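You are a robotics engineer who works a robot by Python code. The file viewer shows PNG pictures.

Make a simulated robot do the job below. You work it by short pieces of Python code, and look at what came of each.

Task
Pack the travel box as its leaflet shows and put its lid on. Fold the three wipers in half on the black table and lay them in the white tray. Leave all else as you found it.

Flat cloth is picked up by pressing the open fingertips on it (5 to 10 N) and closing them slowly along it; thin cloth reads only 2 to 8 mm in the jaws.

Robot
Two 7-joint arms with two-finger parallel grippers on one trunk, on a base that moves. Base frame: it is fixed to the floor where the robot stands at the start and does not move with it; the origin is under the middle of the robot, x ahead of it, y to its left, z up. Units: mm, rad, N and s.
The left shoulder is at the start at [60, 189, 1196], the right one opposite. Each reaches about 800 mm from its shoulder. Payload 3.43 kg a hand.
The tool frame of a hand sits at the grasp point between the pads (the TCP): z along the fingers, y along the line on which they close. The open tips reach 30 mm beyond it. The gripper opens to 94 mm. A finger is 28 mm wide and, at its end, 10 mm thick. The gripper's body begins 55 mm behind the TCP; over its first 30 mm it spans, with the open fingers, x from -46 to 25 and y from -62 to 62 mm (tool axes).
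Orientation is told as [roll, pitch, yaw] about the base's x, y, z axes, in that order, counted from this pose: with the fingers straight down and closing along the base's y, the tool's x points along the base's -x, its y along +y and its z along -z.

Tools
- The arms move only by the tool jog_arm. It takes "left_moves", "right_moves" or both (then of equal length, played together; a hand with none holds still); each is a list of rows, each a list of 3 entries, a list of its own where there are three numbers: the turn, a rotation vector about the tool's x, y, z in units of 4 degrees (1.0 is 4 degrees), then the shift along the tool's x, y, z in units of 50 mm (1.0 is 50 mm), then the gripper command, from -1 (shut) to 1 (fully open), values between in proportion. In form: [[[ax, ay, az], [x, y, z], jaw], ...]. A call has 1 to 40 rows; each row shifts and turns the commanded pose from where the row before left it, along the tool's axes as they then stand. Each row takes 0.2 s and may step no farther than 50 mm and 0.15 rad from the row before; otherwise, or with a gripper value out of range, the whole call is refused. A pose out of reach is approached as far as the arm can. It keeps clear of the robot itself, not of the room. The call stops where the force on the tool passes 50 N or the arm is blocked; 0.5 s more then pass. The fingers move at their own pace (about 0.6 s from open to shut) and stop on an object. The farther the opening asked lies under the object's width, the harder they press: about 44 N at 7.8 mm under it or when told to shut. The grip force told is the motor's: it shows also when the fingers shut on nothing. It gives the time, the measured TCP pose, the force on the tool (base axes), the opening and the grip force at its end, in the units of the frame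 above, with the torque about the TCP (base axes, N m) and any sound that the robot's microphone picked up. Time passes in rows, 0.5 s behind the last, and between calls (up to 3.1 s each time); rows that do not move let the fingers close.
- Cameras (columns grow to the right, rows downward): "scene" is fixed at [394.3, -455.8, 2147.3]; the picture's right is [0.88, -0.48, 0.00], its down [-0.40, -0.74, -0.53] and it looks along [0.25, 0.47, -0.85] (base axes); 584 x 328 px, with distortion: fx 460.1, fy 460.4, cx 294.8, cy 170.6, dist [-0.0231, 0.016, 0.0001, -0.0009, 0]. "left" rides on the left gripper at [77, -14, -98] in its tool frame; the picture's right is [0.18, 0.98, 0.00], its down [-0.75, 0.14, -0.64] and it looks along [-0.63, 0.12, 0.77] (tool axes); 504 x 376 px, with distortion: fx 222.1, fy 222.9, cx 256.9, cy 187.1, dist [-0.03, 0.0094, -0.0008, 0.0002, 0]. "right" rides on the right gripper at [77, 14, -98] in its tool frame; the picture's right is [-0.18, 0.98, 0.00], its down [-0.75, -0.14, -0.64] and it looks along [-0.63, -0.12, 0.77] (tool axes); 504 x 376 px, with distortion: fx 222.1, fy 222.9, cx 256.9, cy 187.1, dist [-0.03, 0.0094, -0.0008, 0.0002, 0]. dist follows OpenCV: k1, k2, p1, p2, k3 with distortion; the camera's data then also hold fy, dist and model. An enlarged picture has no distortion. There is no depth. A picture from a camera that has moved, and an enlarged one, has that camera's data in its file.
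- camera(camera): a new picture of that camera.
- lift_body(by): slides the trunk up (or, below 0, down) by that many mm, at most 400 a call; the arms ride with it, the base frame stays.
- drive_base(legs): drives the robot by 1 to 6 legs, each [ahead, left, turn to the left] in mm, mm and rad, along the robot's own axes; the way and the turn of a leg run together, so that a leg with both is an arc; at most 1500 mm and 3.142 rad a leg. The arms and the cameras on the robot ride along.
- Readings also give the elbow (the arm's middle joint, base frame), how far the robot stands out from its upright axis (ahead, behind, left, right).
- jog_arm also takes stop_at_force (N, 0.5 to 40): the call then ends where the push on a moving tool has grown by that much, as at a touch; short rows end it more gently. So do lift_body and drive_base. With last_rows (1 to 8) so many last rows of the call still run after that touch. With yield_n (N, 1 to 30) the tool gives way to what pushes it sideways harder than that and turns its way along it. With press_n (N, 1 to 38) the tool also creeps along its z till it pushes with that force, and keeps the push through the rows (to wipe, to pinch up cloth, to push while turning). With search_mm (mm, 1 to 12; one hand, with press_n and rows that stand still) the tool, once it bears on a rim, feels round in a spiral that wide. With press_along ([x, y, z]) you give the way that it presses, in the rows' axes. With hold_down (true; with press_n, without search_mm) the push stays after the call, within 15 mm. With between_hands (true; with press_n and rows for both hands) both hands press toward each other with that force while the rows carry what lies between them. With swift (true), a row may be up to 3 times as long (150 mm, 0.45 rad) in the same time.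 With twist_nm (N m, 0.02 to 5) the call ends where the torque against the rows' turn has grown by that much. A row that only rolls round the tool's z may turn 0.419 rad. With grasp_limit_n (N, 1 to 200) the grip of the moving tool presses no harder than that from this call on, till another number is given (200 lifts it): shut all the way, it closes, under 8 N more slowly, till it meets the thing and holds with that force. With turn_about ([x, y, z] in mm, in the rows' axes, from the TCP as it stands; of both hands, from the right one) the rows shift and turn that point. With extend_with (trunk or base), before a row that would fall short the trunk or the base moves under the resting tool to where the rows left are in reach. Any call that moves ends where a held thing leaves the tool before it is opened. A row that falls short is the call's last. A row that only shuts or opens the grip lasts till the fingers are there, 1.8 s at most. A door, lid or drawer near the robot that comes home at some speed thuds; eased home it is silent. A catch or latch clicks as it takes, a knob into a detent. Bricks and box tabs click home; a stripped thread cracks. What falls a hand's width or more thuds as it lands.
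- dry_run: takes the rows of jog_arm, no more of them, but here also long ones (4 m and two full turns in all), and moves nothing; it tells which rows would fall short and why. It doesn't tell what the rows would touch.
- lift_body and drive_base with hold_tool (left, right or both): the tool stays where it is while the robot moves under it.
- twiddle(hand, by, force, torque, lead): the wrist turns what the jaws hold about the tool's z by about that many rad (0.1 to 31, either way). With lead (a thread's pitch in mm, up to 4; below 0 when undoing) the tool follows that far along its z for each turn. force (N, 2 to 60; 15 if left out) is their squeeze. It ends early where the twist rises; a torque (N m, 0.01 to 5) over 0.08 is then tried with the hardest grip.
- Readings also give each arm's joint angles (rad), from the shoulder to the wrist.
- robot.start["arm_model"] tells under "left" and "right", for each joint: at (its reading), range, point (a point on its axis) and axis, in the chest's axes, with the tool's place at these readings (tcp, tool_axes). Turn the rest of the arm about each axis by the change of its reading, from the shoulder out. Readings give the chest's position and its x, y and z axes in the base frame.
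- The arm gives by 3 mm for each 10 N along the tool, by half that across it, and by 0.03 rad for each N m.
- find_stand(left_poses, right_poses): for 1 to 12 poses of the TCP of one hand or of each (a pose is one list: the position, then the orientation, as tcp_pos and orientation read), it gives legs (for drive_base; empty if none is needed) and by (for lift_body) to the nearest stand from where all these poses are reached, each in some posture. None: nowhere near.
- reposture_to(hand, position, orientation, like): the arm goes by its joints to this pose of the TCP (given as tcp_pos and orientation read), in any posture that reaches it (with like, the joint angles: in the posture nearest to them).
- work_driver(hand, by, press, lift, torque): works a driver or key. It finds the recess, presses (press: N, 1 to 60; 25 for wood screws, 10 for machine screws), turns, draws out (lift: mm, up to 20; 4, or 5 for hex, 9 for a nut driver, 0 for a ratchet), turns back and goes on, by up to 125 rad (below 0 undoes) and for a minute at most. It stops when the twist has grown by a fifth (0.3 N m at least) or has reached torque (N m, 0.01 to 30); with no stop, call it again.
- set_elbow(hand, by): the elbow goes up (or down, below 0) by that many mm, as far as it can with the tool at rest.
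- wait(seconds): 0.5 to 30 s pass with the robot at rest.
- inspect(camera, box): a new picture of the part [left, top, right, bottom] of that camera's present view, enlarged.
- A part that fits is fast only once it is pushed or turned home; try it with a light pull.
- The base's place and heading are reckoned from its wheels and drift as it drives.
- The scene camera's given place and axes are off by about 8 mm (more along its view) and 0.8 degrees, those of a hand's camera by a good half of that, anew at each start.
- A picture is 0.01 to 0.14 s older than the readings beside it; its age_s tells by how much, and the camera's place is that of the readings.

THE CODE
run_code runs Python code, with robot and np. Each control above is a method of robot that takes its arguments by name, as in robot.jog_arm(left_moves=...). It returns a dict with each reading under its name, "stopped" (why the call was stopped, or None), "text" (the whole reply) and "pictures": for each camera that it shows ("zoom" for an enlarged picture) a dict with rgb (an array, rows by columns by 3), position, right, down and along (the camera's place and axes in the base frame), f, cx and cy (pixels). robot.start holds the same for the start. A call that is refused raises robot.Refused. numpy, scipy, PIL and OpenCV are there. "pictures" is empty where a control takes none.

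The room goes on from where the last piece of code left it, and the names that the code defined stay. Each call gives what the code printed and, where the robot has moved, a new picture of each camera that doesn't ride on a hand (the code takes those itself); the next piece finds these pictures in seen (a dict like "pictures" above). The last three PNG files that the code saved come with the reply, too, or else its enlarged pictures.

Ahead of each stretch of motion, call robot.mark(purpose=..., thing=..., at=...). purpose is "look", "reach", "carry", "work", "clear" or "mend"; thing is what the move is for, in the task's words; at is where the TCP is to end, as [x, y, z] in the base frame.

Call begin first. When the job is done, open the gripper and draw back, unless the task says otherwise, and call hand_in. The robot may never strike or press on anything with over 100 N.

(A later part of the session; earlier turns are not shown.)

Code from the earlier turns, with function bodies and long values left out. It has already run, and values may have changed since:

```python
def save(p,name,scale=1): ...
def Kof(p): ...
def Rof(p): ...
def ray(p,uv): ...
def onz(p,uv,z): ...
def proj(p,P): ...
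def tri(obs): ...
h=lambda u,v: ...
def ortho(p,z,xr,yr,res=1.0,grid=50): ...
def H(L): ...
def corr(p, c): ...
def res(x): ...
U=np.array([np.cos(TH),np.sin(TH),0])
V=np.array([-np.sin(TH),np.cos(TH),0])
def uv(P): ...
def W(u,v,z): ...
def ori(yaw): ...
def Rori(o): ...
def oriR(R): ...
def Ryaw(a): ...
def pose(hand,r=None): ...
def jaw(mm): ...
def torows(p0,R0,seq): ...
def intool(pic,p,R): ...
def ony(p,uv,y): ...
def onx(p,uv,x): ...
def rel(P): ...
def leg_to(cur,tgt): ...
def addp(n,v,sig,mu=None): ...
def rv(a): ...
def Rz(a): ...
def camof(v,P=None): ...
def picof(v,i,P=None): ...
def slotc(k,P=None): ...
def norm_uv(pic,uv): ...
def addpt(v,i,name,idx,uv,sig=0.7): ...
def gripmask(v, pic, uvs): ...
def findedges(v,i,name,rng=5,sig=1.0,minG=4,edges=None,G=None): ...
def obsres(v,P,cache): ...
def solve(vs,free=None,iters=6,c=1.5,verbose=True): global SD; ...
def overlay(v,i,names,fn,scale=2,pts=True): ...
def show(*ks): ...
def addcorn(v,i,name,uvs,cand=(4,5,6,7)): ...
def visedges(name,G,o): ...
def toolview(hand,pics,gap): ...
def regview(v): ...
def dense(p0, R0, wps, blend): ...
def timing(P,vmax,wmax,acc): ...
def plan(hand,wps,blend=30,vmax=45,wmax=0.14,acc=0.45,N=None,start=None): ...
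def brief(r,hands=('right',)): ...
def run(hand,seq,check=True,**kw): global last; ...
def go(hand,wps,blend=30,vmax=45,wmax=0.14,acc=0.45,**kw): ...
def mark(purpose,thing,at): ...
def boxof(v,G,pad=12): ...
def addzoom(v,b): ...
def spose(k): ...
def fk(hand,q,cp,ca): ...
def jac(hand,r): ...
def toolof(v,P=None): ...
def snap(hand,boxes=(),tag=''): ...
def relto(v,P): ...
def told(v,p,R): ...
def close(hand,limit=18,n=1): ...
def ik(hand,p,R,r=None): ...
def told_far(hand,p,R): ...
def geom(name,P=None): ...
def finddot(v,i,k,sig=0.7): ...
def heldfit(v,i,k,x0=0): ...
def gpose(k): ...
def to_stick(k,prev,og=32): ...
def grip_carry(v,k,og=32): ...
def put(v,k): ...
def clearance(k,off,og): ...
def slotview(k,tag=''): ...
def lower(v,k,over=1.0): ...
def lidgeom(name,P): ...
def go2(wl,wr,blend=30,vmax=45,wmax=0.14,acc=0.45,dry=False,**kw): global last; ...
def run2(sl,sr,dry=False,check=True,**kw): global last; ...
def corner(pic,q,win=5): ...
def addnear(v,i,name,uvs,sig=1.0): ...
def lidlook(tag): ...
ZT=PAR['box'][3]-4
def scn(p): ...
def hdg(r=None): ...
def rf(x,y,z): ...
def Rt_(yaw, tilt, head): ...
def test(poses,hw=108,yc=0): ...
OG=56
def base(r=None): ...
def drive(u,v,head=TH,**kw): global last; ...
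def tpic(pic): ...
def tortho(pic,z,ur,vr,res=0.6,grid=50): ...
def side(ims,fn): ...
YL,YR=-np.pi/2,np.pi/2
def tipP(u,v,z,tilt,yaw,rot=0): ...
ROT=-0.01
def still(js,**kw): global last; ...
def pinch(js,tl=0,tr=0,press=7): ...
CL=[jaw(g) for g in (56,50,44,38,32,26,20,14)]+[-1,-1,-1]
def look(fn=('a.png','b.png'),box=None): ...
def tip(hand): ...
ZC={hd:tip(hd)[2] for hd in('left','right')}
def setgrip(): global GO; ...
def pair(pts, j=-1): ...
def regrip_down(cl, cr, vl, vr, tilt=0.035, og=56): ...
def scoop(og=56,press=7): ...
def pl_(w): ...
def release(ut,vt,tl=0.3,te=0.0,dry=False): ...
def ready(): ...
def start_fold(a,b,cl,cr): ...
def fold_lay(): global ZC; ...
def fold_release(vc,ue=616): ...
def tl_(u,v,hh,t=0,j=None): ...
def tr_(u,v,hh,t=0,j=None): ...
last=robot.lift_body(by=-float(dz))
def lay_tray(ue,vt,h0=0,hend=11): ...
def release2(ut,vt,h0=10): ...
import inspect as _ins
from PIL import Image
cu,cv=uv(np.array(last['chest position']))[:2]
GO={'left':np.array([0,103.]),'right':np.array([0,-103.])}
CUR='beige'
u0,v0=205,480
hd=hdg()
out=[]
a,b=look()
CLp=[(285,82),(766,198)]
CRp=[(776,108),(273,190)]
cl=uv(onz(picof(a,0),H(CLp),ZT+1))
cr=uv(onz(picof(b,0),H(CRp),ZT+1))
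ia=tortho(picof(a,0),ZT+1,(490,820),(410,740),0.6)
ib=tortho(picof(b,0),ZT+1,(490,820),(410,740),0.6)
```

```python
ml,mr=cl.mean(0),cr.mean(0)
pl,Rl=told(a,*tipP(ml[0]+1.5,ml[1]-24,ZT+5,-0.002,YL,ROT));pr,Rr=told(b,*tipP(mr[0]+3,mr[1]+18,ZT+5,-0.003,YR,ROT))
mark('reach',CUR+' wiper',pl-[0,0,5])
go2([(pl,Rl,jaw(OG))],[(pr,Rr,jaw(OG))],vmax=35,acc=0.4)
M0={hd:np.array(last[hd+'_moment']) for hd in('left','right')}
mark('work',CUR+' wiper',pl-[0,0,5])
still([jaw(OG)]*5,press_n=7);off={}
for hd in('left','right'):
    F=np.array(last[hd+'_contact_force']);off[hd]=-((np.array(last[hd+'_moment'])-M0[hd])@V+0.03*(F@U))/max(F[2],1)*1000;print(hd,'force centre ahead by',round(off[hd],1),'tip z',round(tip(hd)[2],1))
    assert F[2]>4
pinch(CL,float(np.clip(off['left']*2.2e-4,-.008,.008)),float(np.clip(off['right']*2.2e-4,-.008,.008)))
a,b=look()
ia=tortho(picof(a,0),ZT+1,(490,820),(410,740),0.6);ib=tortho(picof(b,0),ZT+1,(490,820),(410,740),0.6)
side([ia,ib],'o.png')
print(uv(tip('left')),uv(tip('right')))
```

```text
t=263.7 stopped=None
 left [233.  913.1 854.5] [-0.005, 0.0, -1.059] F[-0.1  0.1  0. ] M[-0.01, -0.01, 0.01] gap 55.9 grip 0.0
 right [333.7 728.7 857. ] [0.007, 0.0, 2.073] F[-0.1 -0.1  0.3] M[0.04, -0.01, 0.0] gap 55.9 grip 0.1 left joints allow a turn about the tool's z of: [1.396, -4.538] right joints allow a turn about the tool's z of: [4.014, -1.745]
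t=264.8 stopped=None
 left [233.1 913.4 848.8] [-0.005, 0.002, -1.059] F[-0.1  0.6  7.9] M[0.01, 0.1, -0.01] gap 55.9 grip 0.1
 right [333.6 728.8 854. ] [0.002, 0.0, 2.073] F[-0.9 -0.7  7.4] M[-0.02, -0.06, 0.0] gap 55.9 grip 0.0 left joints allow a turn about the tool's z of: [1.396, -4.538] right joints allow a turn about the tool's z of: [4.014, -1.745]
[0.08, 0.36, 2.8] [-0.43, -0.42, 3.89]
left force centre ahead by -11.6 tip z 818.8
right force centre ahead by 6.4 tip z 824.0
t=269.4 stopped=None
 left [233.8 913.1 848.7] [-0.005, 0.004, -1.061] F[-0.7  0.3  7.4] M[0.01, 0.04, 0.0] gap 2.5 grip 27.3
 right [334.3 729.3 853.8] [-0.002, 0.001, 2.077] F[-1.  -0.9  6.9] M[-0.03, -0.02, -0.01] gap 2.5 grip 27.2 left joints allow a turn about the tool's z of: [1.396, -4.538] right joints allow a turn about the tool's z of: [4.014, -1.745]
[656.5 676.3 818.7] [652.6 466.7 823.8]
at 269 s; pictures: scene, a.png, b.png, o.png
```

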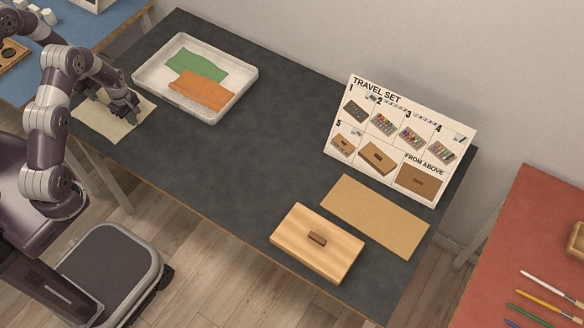

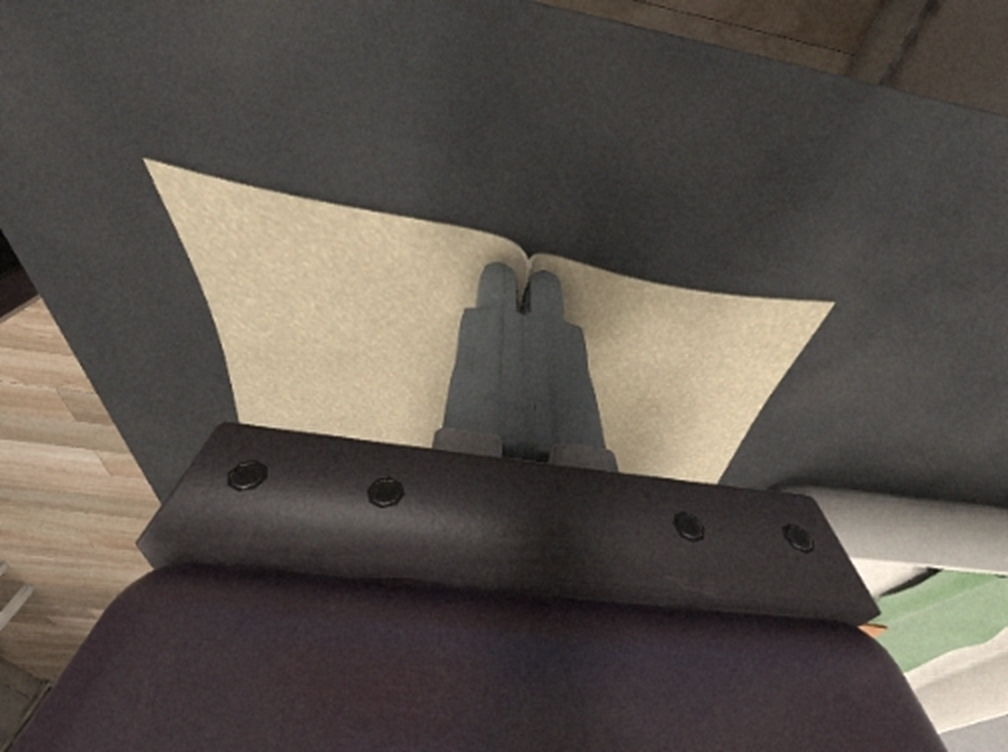

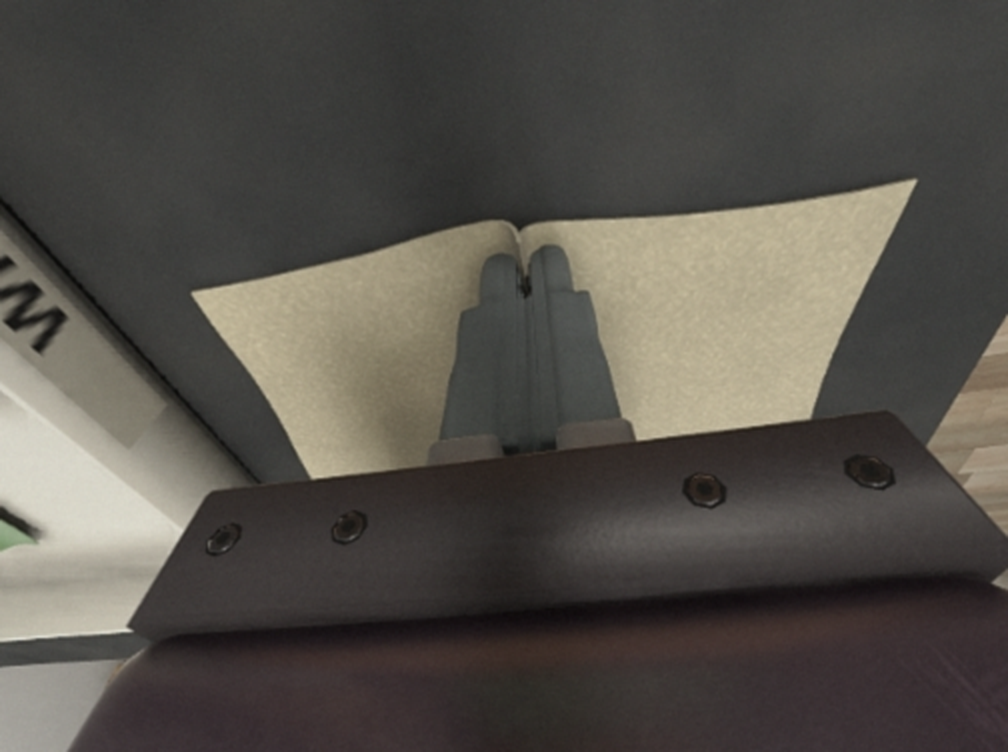

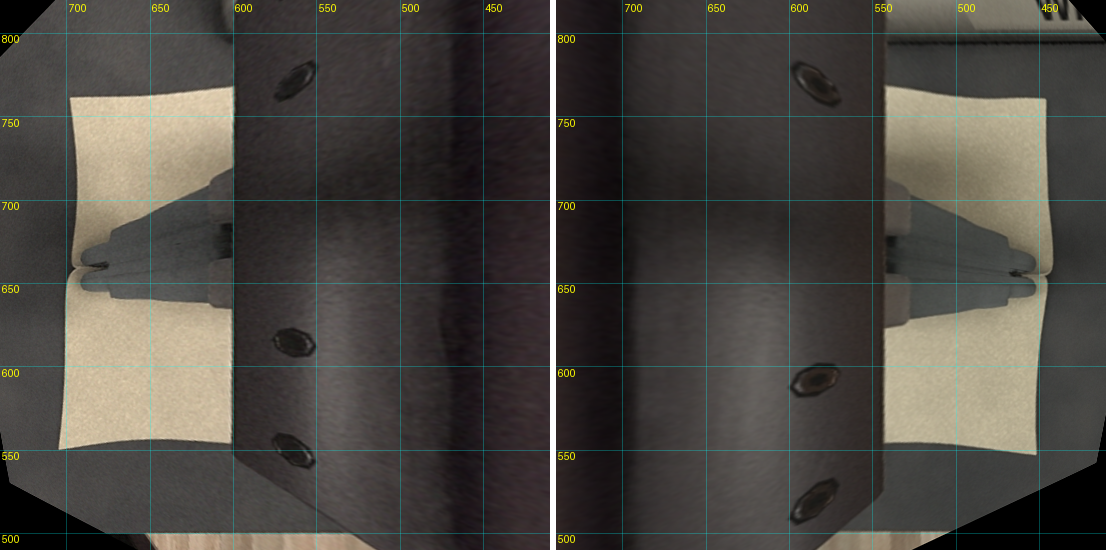

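```python
vc=fold_lay()
print(last['left_joint angles'],last['right_joint angles'])
fold_release(vc)
a,b=look()
ia=tortho(picof(a,0),ZT+2,(540,820),(410,740),0.6);ib=tortho(picof(b,0),ZT+2,(540,820),(410,740),0.6)
side([ia,ib],'o.png')
print(uv(tip('left')),uv(tip('right')),last['left_joint angles'],last['right_joint angles'])
```

```text
[654.6 571.5 821.3] {'left': array([  2. , 104.8]), 'right': array([  -2. , -104.8])}
t=272.0 stopped=None
 left [303.9 953.5 972.7] [0.089, 0.0, -1.063] F[ 0.  -0.4  0. ] M[-0.03, 0.01, 0.0] gap 2.5 grip 27.1
 right [404.9 768.4 977.5] [-0.092, -0.004, 2.079] F[-0.4  0.3 -0.2] M[0.02, -0.02, 0.0] gap 2.5 grip 27.4 left joints allow a turn about the tool's z of: [1.396, -4.538] right joints allow a turn about the tool's z of: [4.014, -1.745]
t=275.7 stopped=None
 left [194.7 891.  856.3] [0.227, 0.004, -1.059] F[-0.3 -0.3  0.2] M[0.01, -0.01, 0.01] gap 2.5 grip 26.5
 right [295.7 707.5 861.5] [-0.218, 0.002, 2.084] F[0.  0.3 0.1] M[-0.02, 0.02, -0.01] gap 2.5 grip 27.4 left joints allow a turn about the tool's z of: [1.222, -6.283] right joints allow a turn about the tool's z of: [3.84, -3.316]
[0.031, 0.276, 0.887, 1.728, 0.244, 0.023, -1.855] [-0.534, 0.525, 0.543, 1.765, -0.768, 0.164, -0.279]
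t=277.1 stopped=None
 left [197.9 893.  874.6] [0.058, -0.005, -1.059] F[ 0.  -0.2  0. ] M[0.01, 0.0, 0.01] gap 55.9 grip 0.1
 right [299.  709.6 879.8] [-0.067, -0.002, 2.075] F[ 0.  -0.2  0.2] M[0.06, -0.01, 0.01] gap 55.6 grip 0.1 left joints allow a turn about the tool's z of: [1.222, -4.538] right joints allow a turn about the tool's z of: [3.84, -1.92]
[617.3 676.4 844.7] [614.1 467.2 849.9] [0.031, 0.431, 0.592, 1.785, 0.026, 0.274, -1.635] [-0.487, 0.625, 0.321, 1.792, -0.091, 0.344, -0.984]
at 277 s; pictures: scene, a.png, b.png, o.png
```

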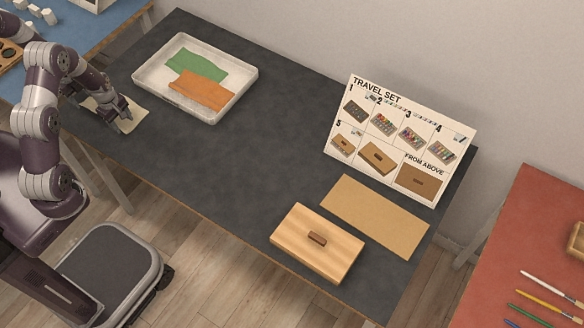

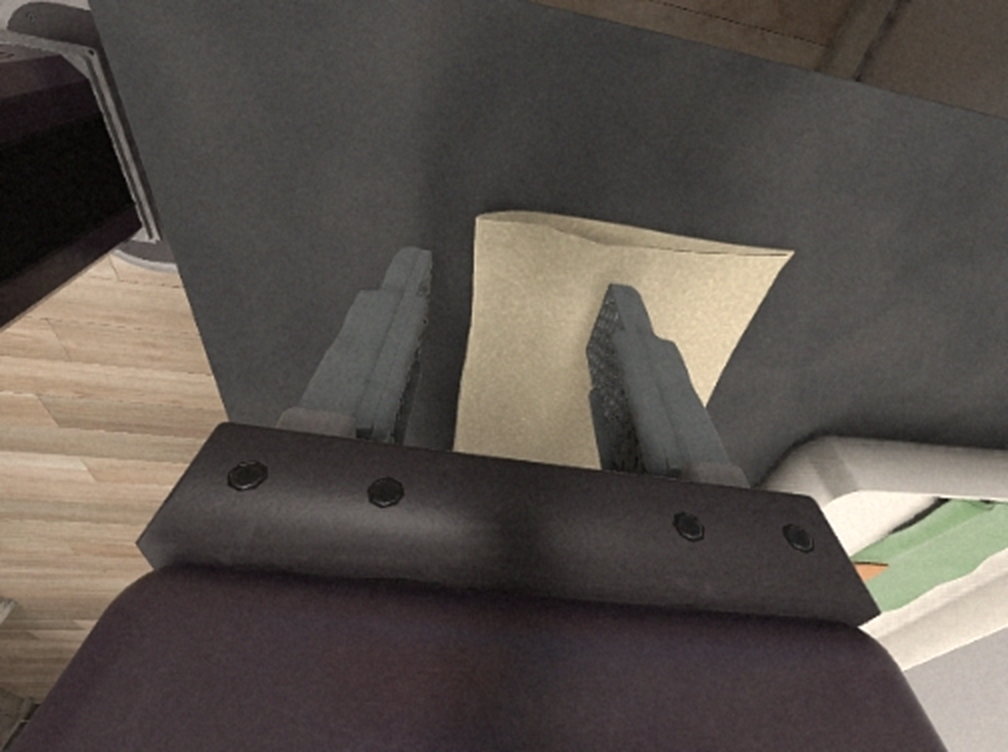

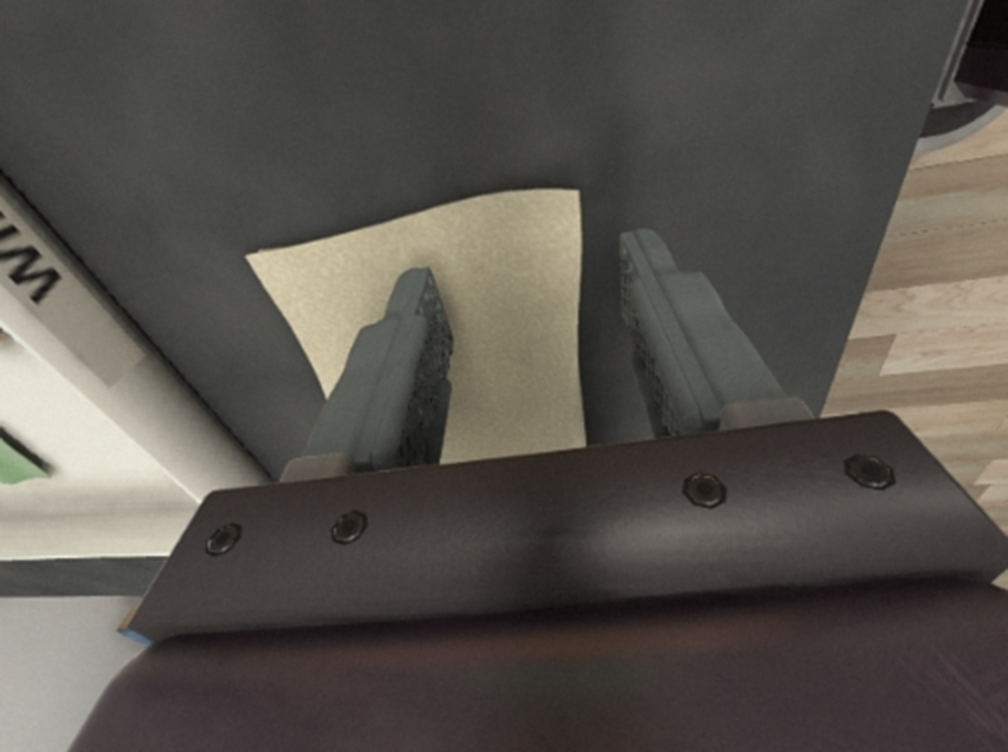

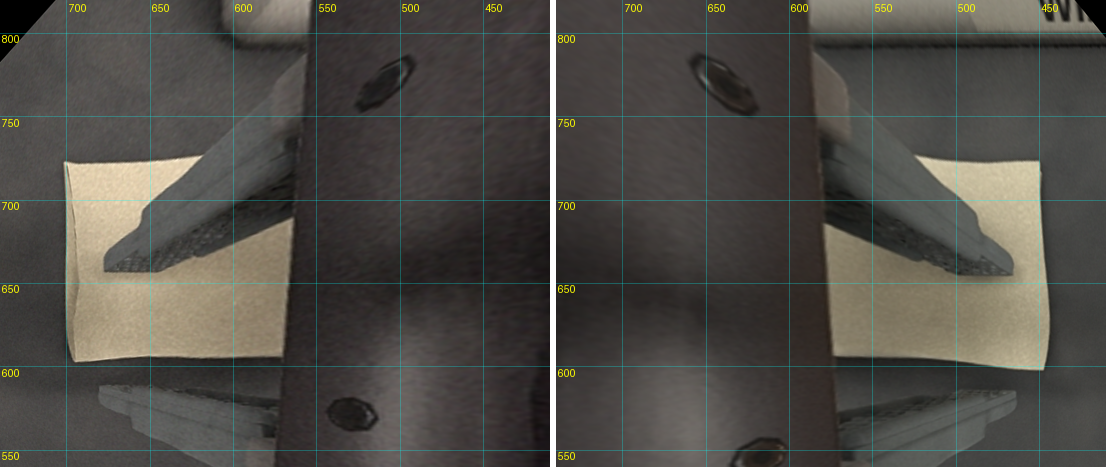

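```python
mark('reach','beige wiper',W(623,676,ZT+28))
off=regrip_down(604.5-1.6,599.5-2.1,676,467)
ok=min(last['left_contact_force'][2],last['right_contact_force'][2])>4
print(ok,last['left_joint angles'],last['right_joint angles'])
if ok:
    mark('work','beige wiper',W(650,676,ZT+28))
    scoop()
a,b=look()
ia=tortho(picof(a,0),ZT+2,(540,820),(410,740),0.6);ib=tortho(picof(b,0),ZT+2,(540,820),(410,740),0.6)
side([ia,ib],'o.png')
print(uv(tip('left')),uv(tip('right')))
```

```text
t=278.3 stopped=None
 left [204.7 896.7 852.5] [0.037, -0.002, -1.066] F[0.1 0.1 0.1] M[-0.02, 0.02, 0.01] gap 55.9 grip 0.0
 right [304.  711.3 857.7] [-0.035, 0.0, 2.084] F[-0.4  0.2  0. ] M[0.0, -0.05, 0.01] gap 55.6 grip 0.1 left joints allow a turn about the tool's z of: [1.396, -4.538] right joints allow a turn about the tool's z of: [4.014, -1.92]
t=279.5 stopped=None
 left [205.1 896.8 849.2] [0.035, 0.0, -1.066] F[-0.7  0.1  7.7] M[-0.07, 0.17, 0.03] gap 55.6 grip 0.0
 right [304.4 711.3 853.5] [-0.037, 0.0, 2.084] F[-0.5 -0.6  7.2] M[-0.04, 0.0, 0.02] gap 55.6 grip 0.1 left joints allow a turn about the tool's z of: [1.396, -4.538] right joints allow a turn about the tool's z of: [4.014, -1.92]
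[-0.28, 0.23, 3.89] [-0.3, -0.29, 3.53]
left force centre ahead by -18.0 tip height 0.5
right force centre ahead by -5.7 tip height -0.3
True [0.028, 0.534, 0.592, 1.702, 0.003, 0.279, -1.618] [-0.469, 0.717, 0.325, 1.721, -0.051, 0.346, -1.047]
t=282.8 stopped=None
 left [227.3 908.7 849.4] [0.032, 0.003, -1.061] F[-4.4 -1.5  8. ] M[0.03, 0.06, 0.04] gap 7.8 grip 22.4
 right [325.4 724.1 854.2] [-0.033, 0.0, 2.086] F[-3.8 -0.3  6.8] M[0.02, 0.03, 0.02] gap 8.4 grip 22.5 left joints allow a turn about the tool's z of: [1.396, -4.538] right joints allow a turn about the tool's z of: [4.014, -1.92]
[649.8 675.7 819.4] [643.2 466.6 824.2]
at 283 s; pictures: scene, a.png, b.png, o.png
```

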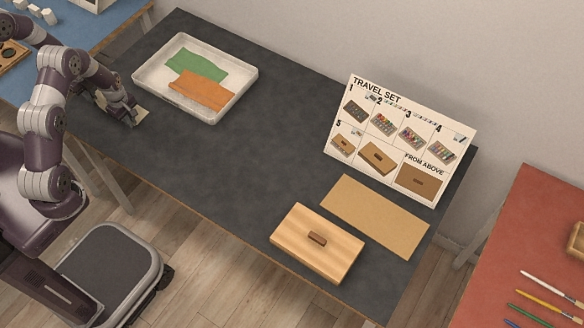

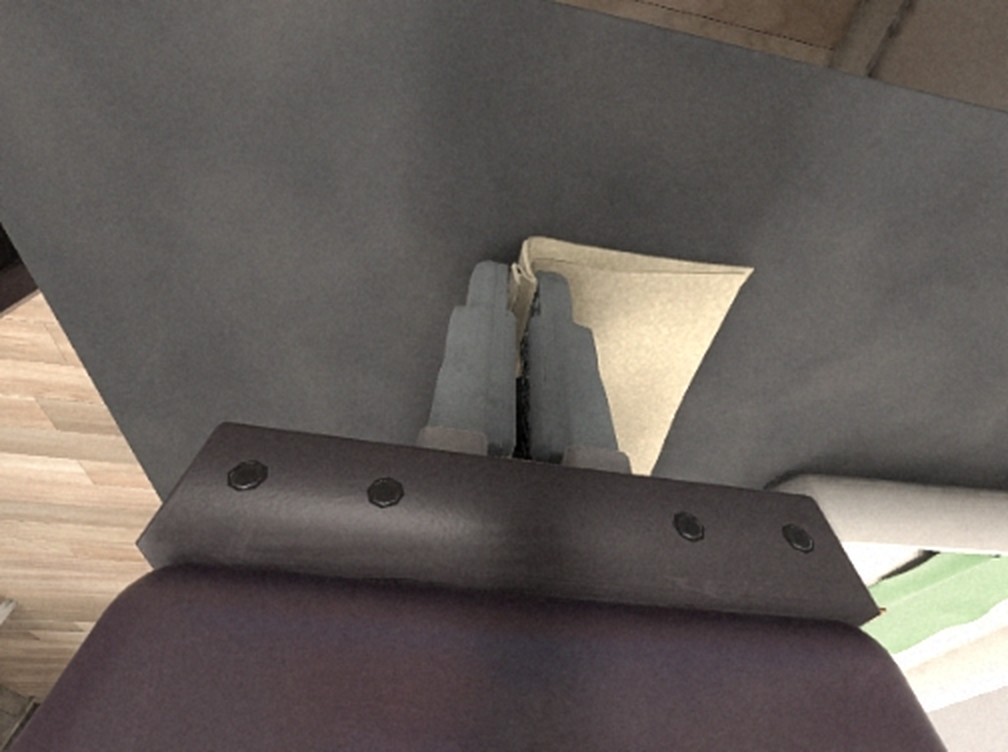

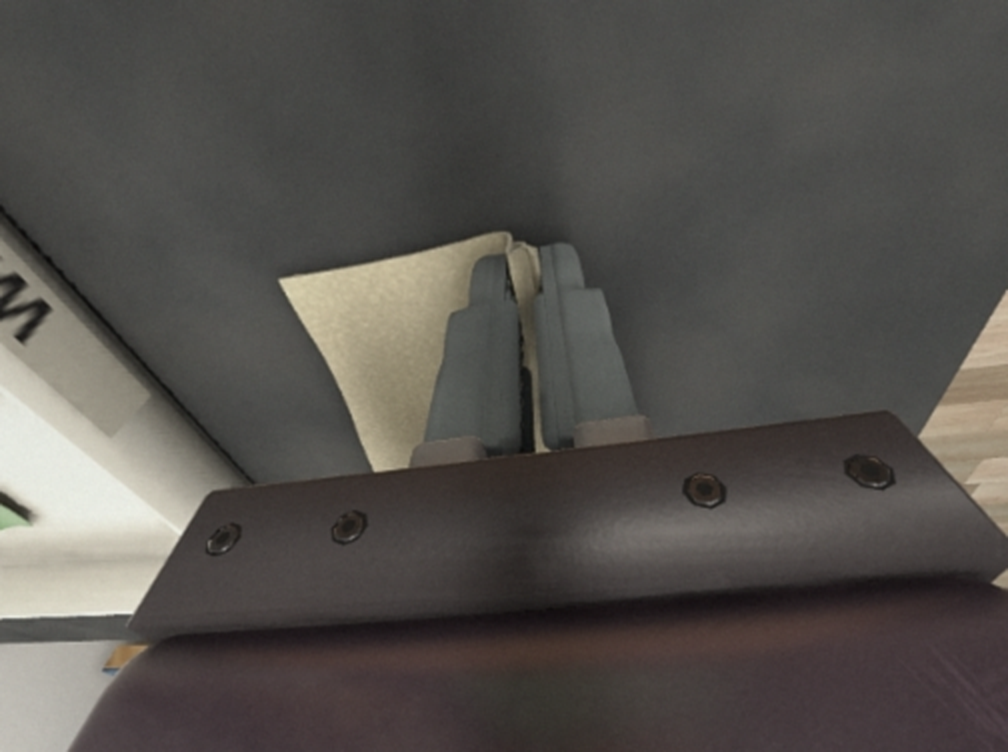

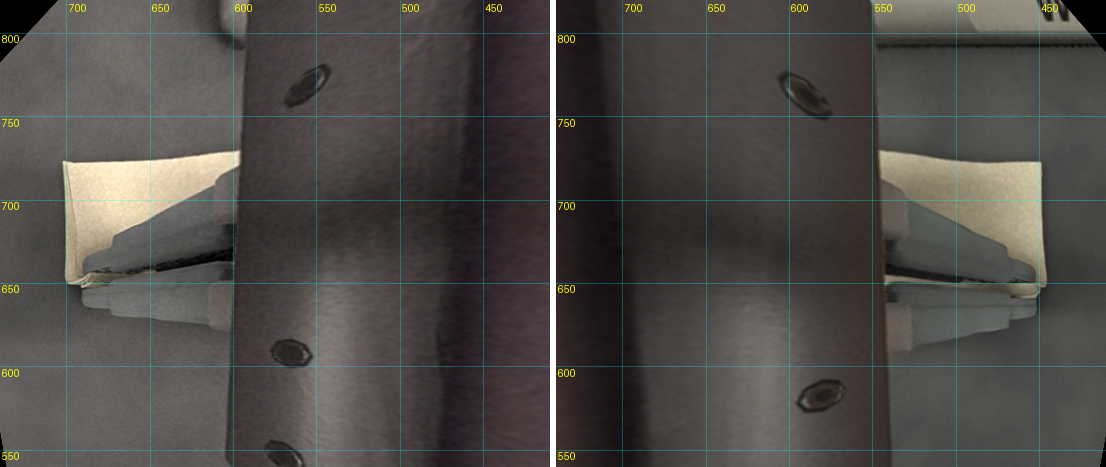

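```python
z=robot.inspect(camera='scene',box=[125,25,265,130])['pictures']['zoom']
Image.fromarray(z['rgb']).resize((1008,756),Image.LANCZOS).save('z.png')
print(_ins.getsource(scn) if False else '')
im=tortho(scn(z),ZT+7,(770,1110),(180,620),0.55)
side([im],'o.png')
```

```text
at 283 s; pictures: z.png, o.png
```

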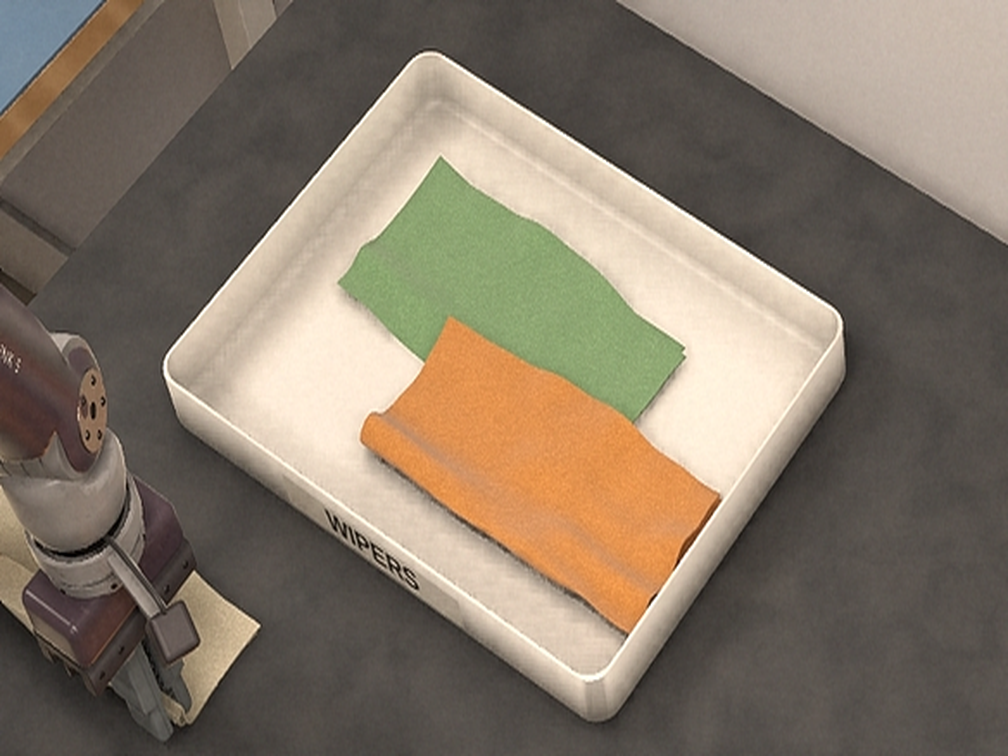

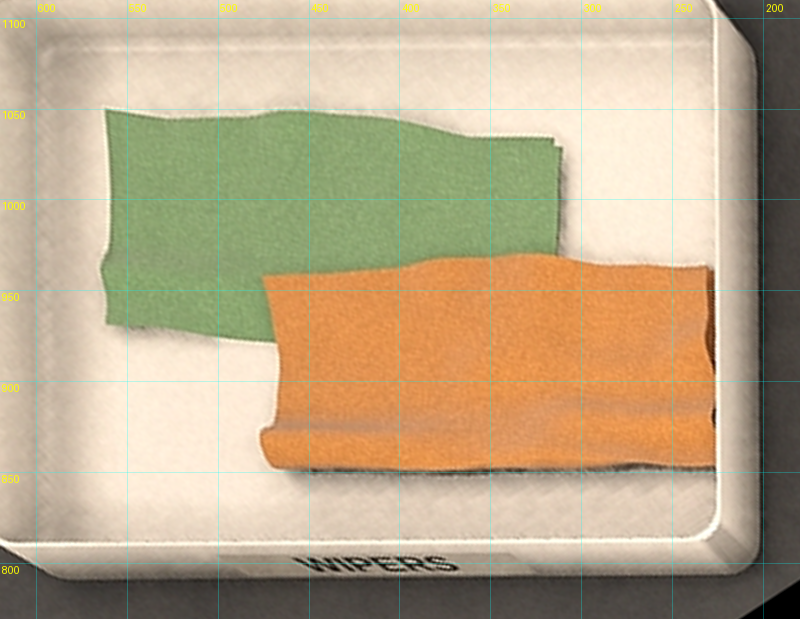

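```python
import linecache
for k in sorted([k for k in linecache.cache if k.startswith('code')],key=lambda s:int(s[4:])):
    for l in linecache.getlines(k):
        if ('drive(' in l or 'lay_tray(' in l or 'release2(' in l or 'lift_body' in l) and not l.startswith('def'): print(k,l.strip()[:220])
c=setgrip();print(c,GO)
GO={'left':np.array([0,104.]),'right':np.array([0,-104.])}
cu,cv=uv(np.array(last['chest position']))[:2]
ue,vt=1052,352;ut=ue-72
for u0,v0 in ((410,305),(430,305)):
    du,dv=cu-u0,cv-v0
    pts=[(c[0]+10,c[1],90,0.03),(ue-14+du,vt+dv,170,0.25),(ue-14+du,vt+dv,145,0.3),(ue+4+du,vt+dv,105,0.3),(ue-22+du,vt+dv,74,0.2),(ut+du,vt+dv,20,0),(ut-27+du,vt+dv,75,0)]
    for k in (2,4,6,7):
        try: go2(*pair(pts[:k]),blend=5,vmax=48,acc=1,dry=True)
        except Exception as e: print(k,'ERR',str(e)[:200])
```

```text
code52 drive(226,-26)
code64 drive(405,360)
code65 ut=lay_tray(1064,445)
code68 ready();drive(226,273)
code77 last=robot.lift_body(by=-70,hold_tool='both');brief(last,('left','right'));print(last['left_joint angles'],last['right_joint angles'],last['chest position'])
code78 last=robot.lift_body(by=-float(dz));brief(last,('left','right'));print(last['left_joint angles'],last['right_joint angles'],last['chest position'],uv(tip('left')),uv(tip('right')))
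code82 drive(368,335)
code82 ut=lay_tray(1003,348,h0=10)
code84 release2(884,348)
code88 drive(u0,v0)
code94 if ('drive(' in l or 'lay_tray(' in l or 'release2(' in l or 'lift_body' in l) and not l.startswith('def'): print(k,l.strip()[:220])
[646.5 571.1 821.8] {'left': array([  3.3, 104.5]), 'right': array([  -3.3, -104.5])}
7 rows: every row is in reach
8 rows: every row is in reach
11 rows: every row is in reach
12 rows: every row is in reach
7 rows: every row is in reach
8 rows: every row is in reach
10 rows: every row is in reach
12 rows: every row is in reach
at 283 s; pictures: scene
```

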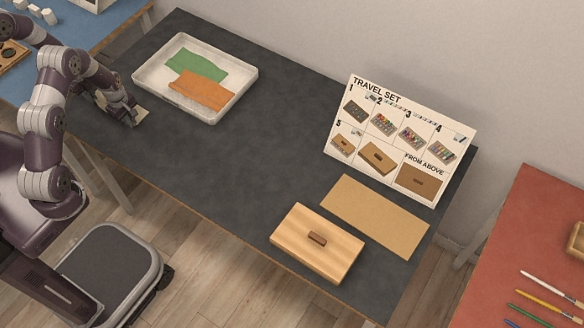

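```python
u0,v0=410,305;ue,vt=1054,353
du,dv=cu-u0,cv-v0
mark('carry','beige wiper',W(ue-30,vt+104,ZT+200))
go2(*pair([(c[0]+10,c[1],95,0.03),(c[0]+70,c[1]-18,168,0.14),(ue-34+du,vt+dv,172,0.26)]),blend=50,vmax=32,acc=0.4)
assert min(last['left_finger_gap'],last['right_finger_gap'])>3
drive(u0,v0)
a4,b4=look()
side([tortho(picof(a4,0),ZT+45,(760,1140),(330,640),0.65),tortho(picof(b4,0),ZT+45,(760,1140),(120,430),0.65)],'c.png')
print(uv(tip('left')),uv(tip('right')))
```

```text
t=285.5 stopped=None
 left [ 384.5  945.7 1017.9] [0.262, -0.001, -1.059] F[-0.1 -0.4 -0.4] M[-0.01, -0.01, 0.03] gap 6.3 grip 35.0
 right [ 489.5  765.4 1022.5] [-0.26, 0.002, 2.08] F[-0.1  0.3 -0.6] M[0.01, 0.0, 0.0] gap 7.1 grip 31.2 left joints allow a turn about the tool's z of: [1.396, -4.363] right joints allow a turn about the tool's z of: [4.189, -1.745]
t=288.1 stopped=None
 left [ 656.7  899.5 1016.9] [0.262, -0.001, -1.061] F[-0.1 -0.2  0. ] M[-0.04, 0.0, 0.02] gap 6.3 grip 34.8
 right [ 760.7  719.  1021. ] [-0.26, 0.002, 2.077] F[ 0.1  0.2 -0.5] M[0.02, 0.03, 0.0] gap 7.1 grip 31.4
base [ 416.   303.4 1127.1] -0.002500043360589621
[1024.7  454.1  987.9] [1025.1  245.7  992. ]
at 289 s; pictures: scene, a.png, b.png, c.png
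```

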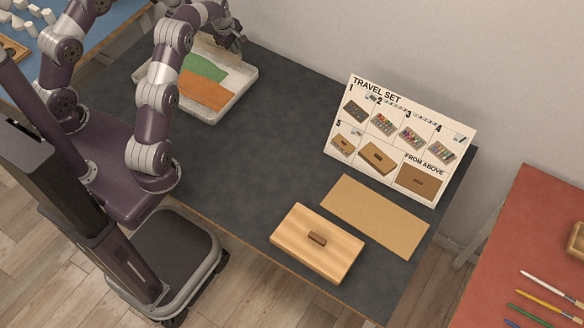

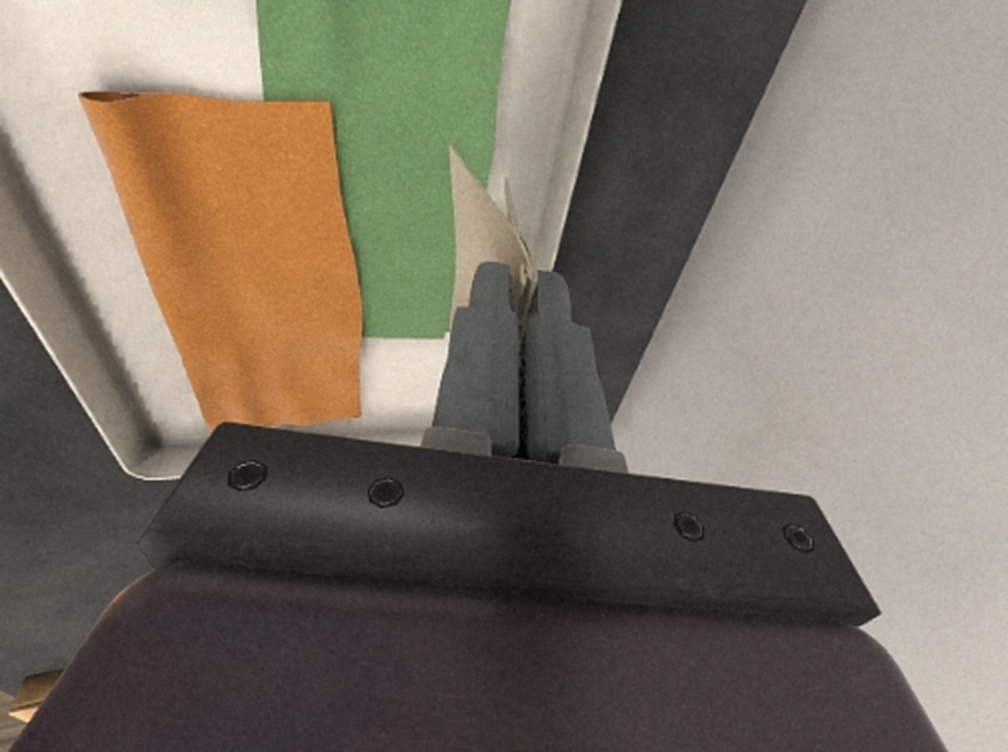

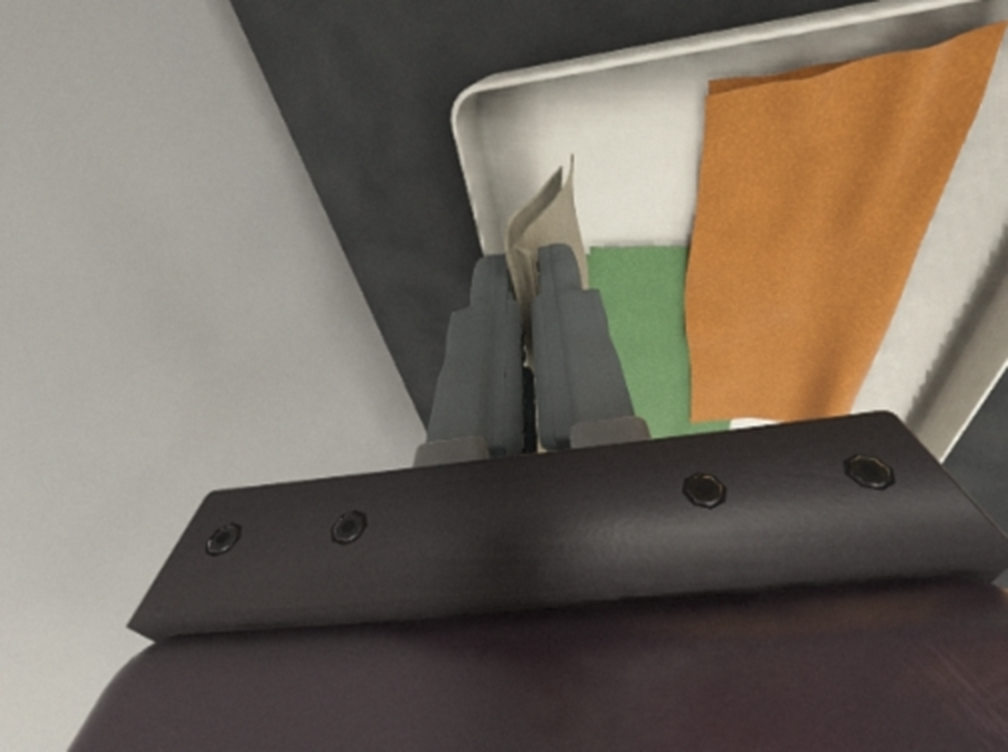

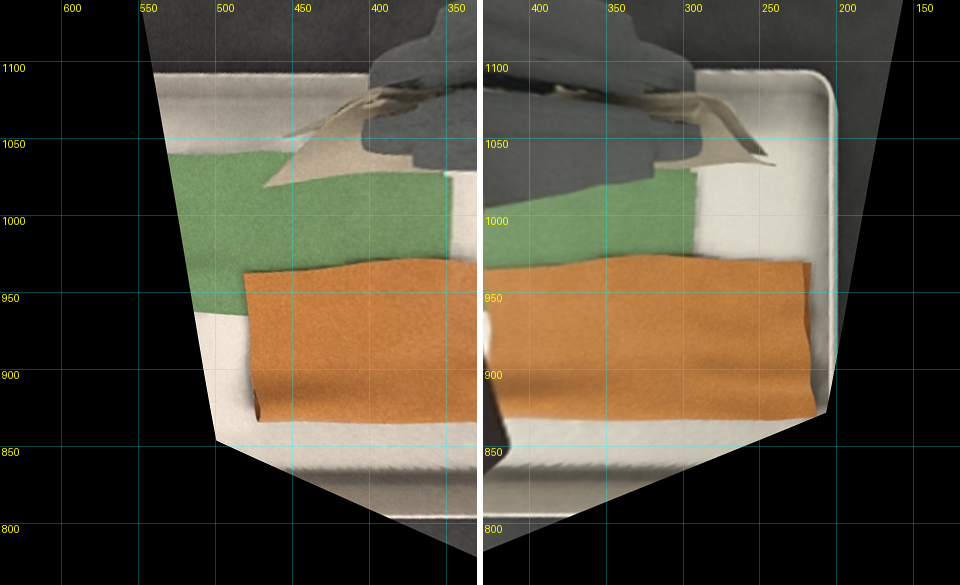

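```python
for z in (95,102,110):
    print(z,uv(onz(picof(a4,0),H([(450,145),(505,177)]),ZT+z)),uv(onz(picof(b4,0),H([(572,155),(562,167)]),ZT+z)))
z=robot.inspect(camera='scene',box=[160,15,270,100])['pictures']['zoom']
Image.fromarray(z['rgb']).resize((1008,779),Image.LANCZOS).save('z.png')
```

```text
95 [[1010.7  482.2  916.2]
 [1035.8  471.9  916.2]] [[1023.3  227.6  916.2]
 [1027.9  231.8  916.2]]
102 [[1009.5  484.   923.2]
 [1033.8  474.   923.2]] [[1021.9  225.8  923.2]
 [1026.4  229.8  923.2]]
110 [[1008.2  486.   931.2]
 [1031.4  476.5  931.2]] [[1020.4  223.7  931.2]
 [1024.7  227.5  931.2]]
at 289 s; pictures: z.png
```

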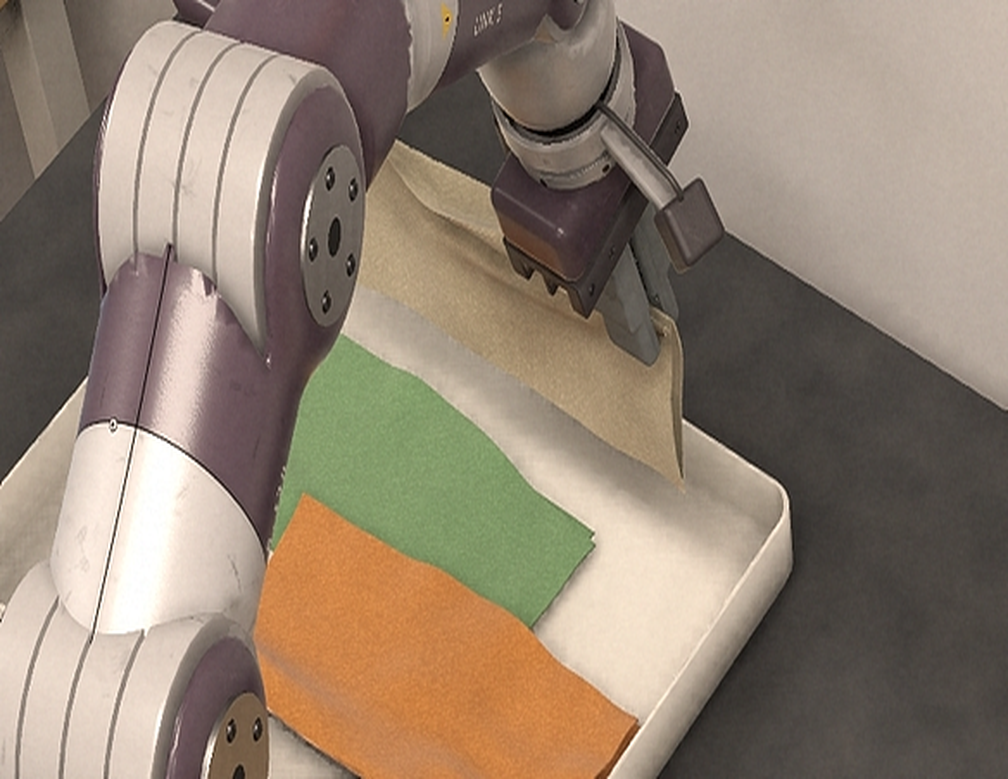

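```python
ut,vt=978,354
mark('carry','beige wiper',W(ut,vt+104,ZT+50))
go2(*pair([(1048,vt,138,0.32),(1067,vt,91,0.33),(1040,vt,75,0.28),(1006,vt,58,0.15),(ut,vt,18,0)]),blend=[30,12,14,14],vmax=22,acc=0.4)
a4,b4=look()
z=robot.inspect(camera='scene',box=[140,20,270,120])['pictures']['zoom']
Image.fromarray(z['rgb']).resize((1008,775),Image.LANCZOS).save('z.png')
print(uv(tip('left')),uv(tip('right')))
```

```text
t=292.2 stopped=None
 left [619.5 882.8 867.9] [0.002, 0.0, -1.061] F[ 0.5 -0.4 -0.1] M[0.01, -0.06, 0.02] gap 6.3 grip 35.1
 right [723.2 703.3 872.4] [0.0, 0.0, 2.084] F[-0.6  0.7  0. ] M[0.03, -0.08, 0.01] gap 6.5 grip 28.0 left joints allow a turn about the tool's z of: [1.396, -4.538] right joints allow a turn about the tool's z of: [4.189, -1.571]
[976.4 458.2 837.9] [977.1 250.9 842.4]
at 292 s; pictures: scene, a.png, b.png, z.png
```

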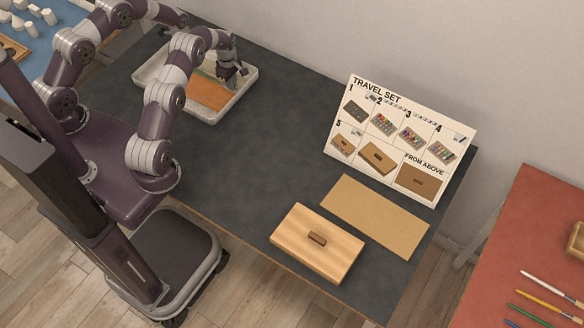

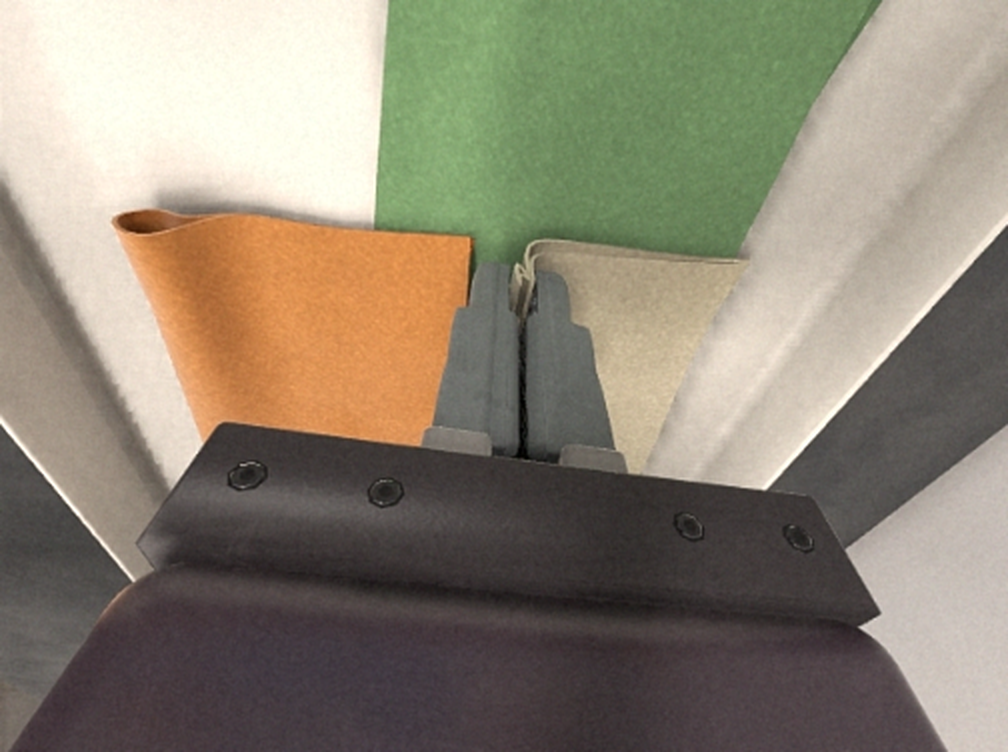

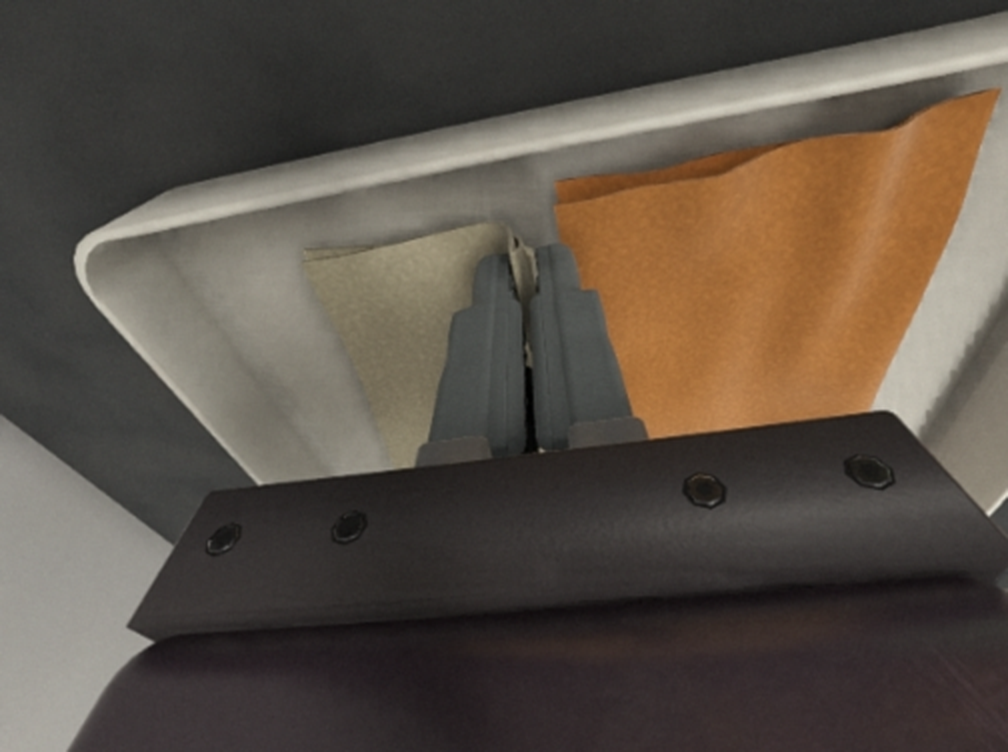

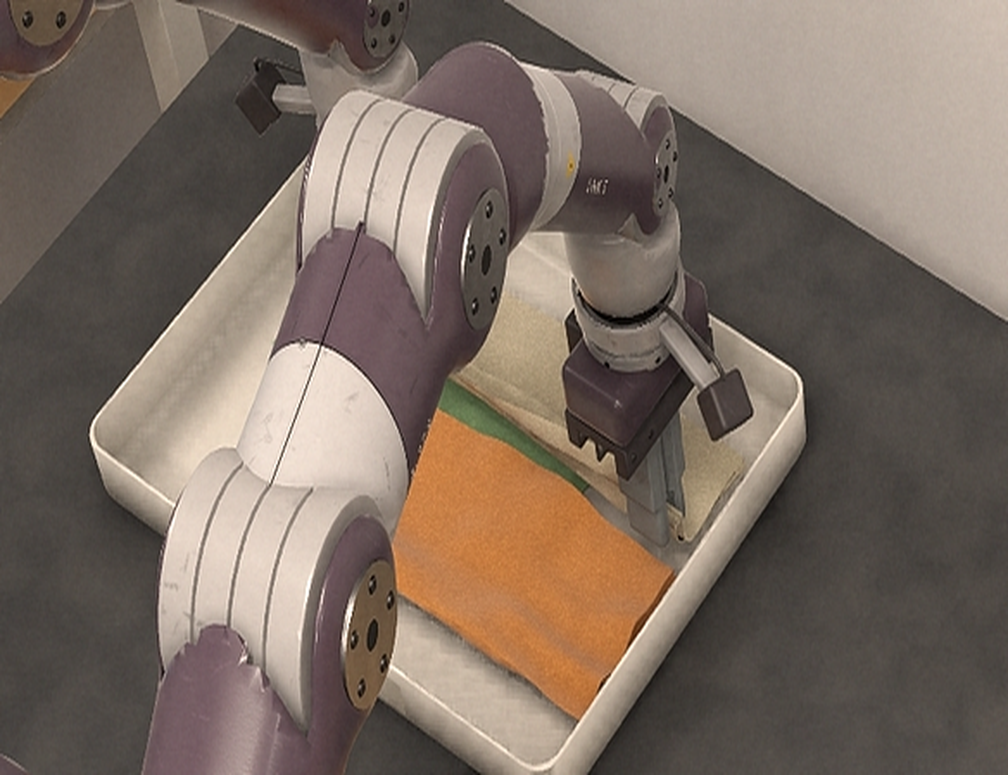

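```python
release2(ut,vt,20)
a4,b4=look()
side([tortho(picof(a4,0),ZT+8,(800,1120),(340,620),0.55),tortho(picof(b4,0),ZT+8,(800,1120),(180,460),0.55)],'c.png')
print(uv(tip('left')),uv(tip('right')))
```

```text
t=294.0 stopped=None
 left [601.7 871.9 923.4] [0.0, 0.0, -1.059] F[ 0.3  0.3 -0.1] M[-0.06, 0.03, 0.01] gap 56.5 grip 0.1
 right [704.5 691.3 928.9] [0.0, 0.0, 2.077] F[-0.3 -0.3  0.1] M[0.06, -0.02, 0.01] gap 56.5 grip 0.1 left joints allow a turn about the tool's z of: [1.396, -4.363] right joints allow a turn about the tool's z of: [4.189, -1.745]
[955.4 457.6 893.4] [954.9 249.8 898.9]
at 294 s; pictures: scene, a.png, b.png, c.png
```

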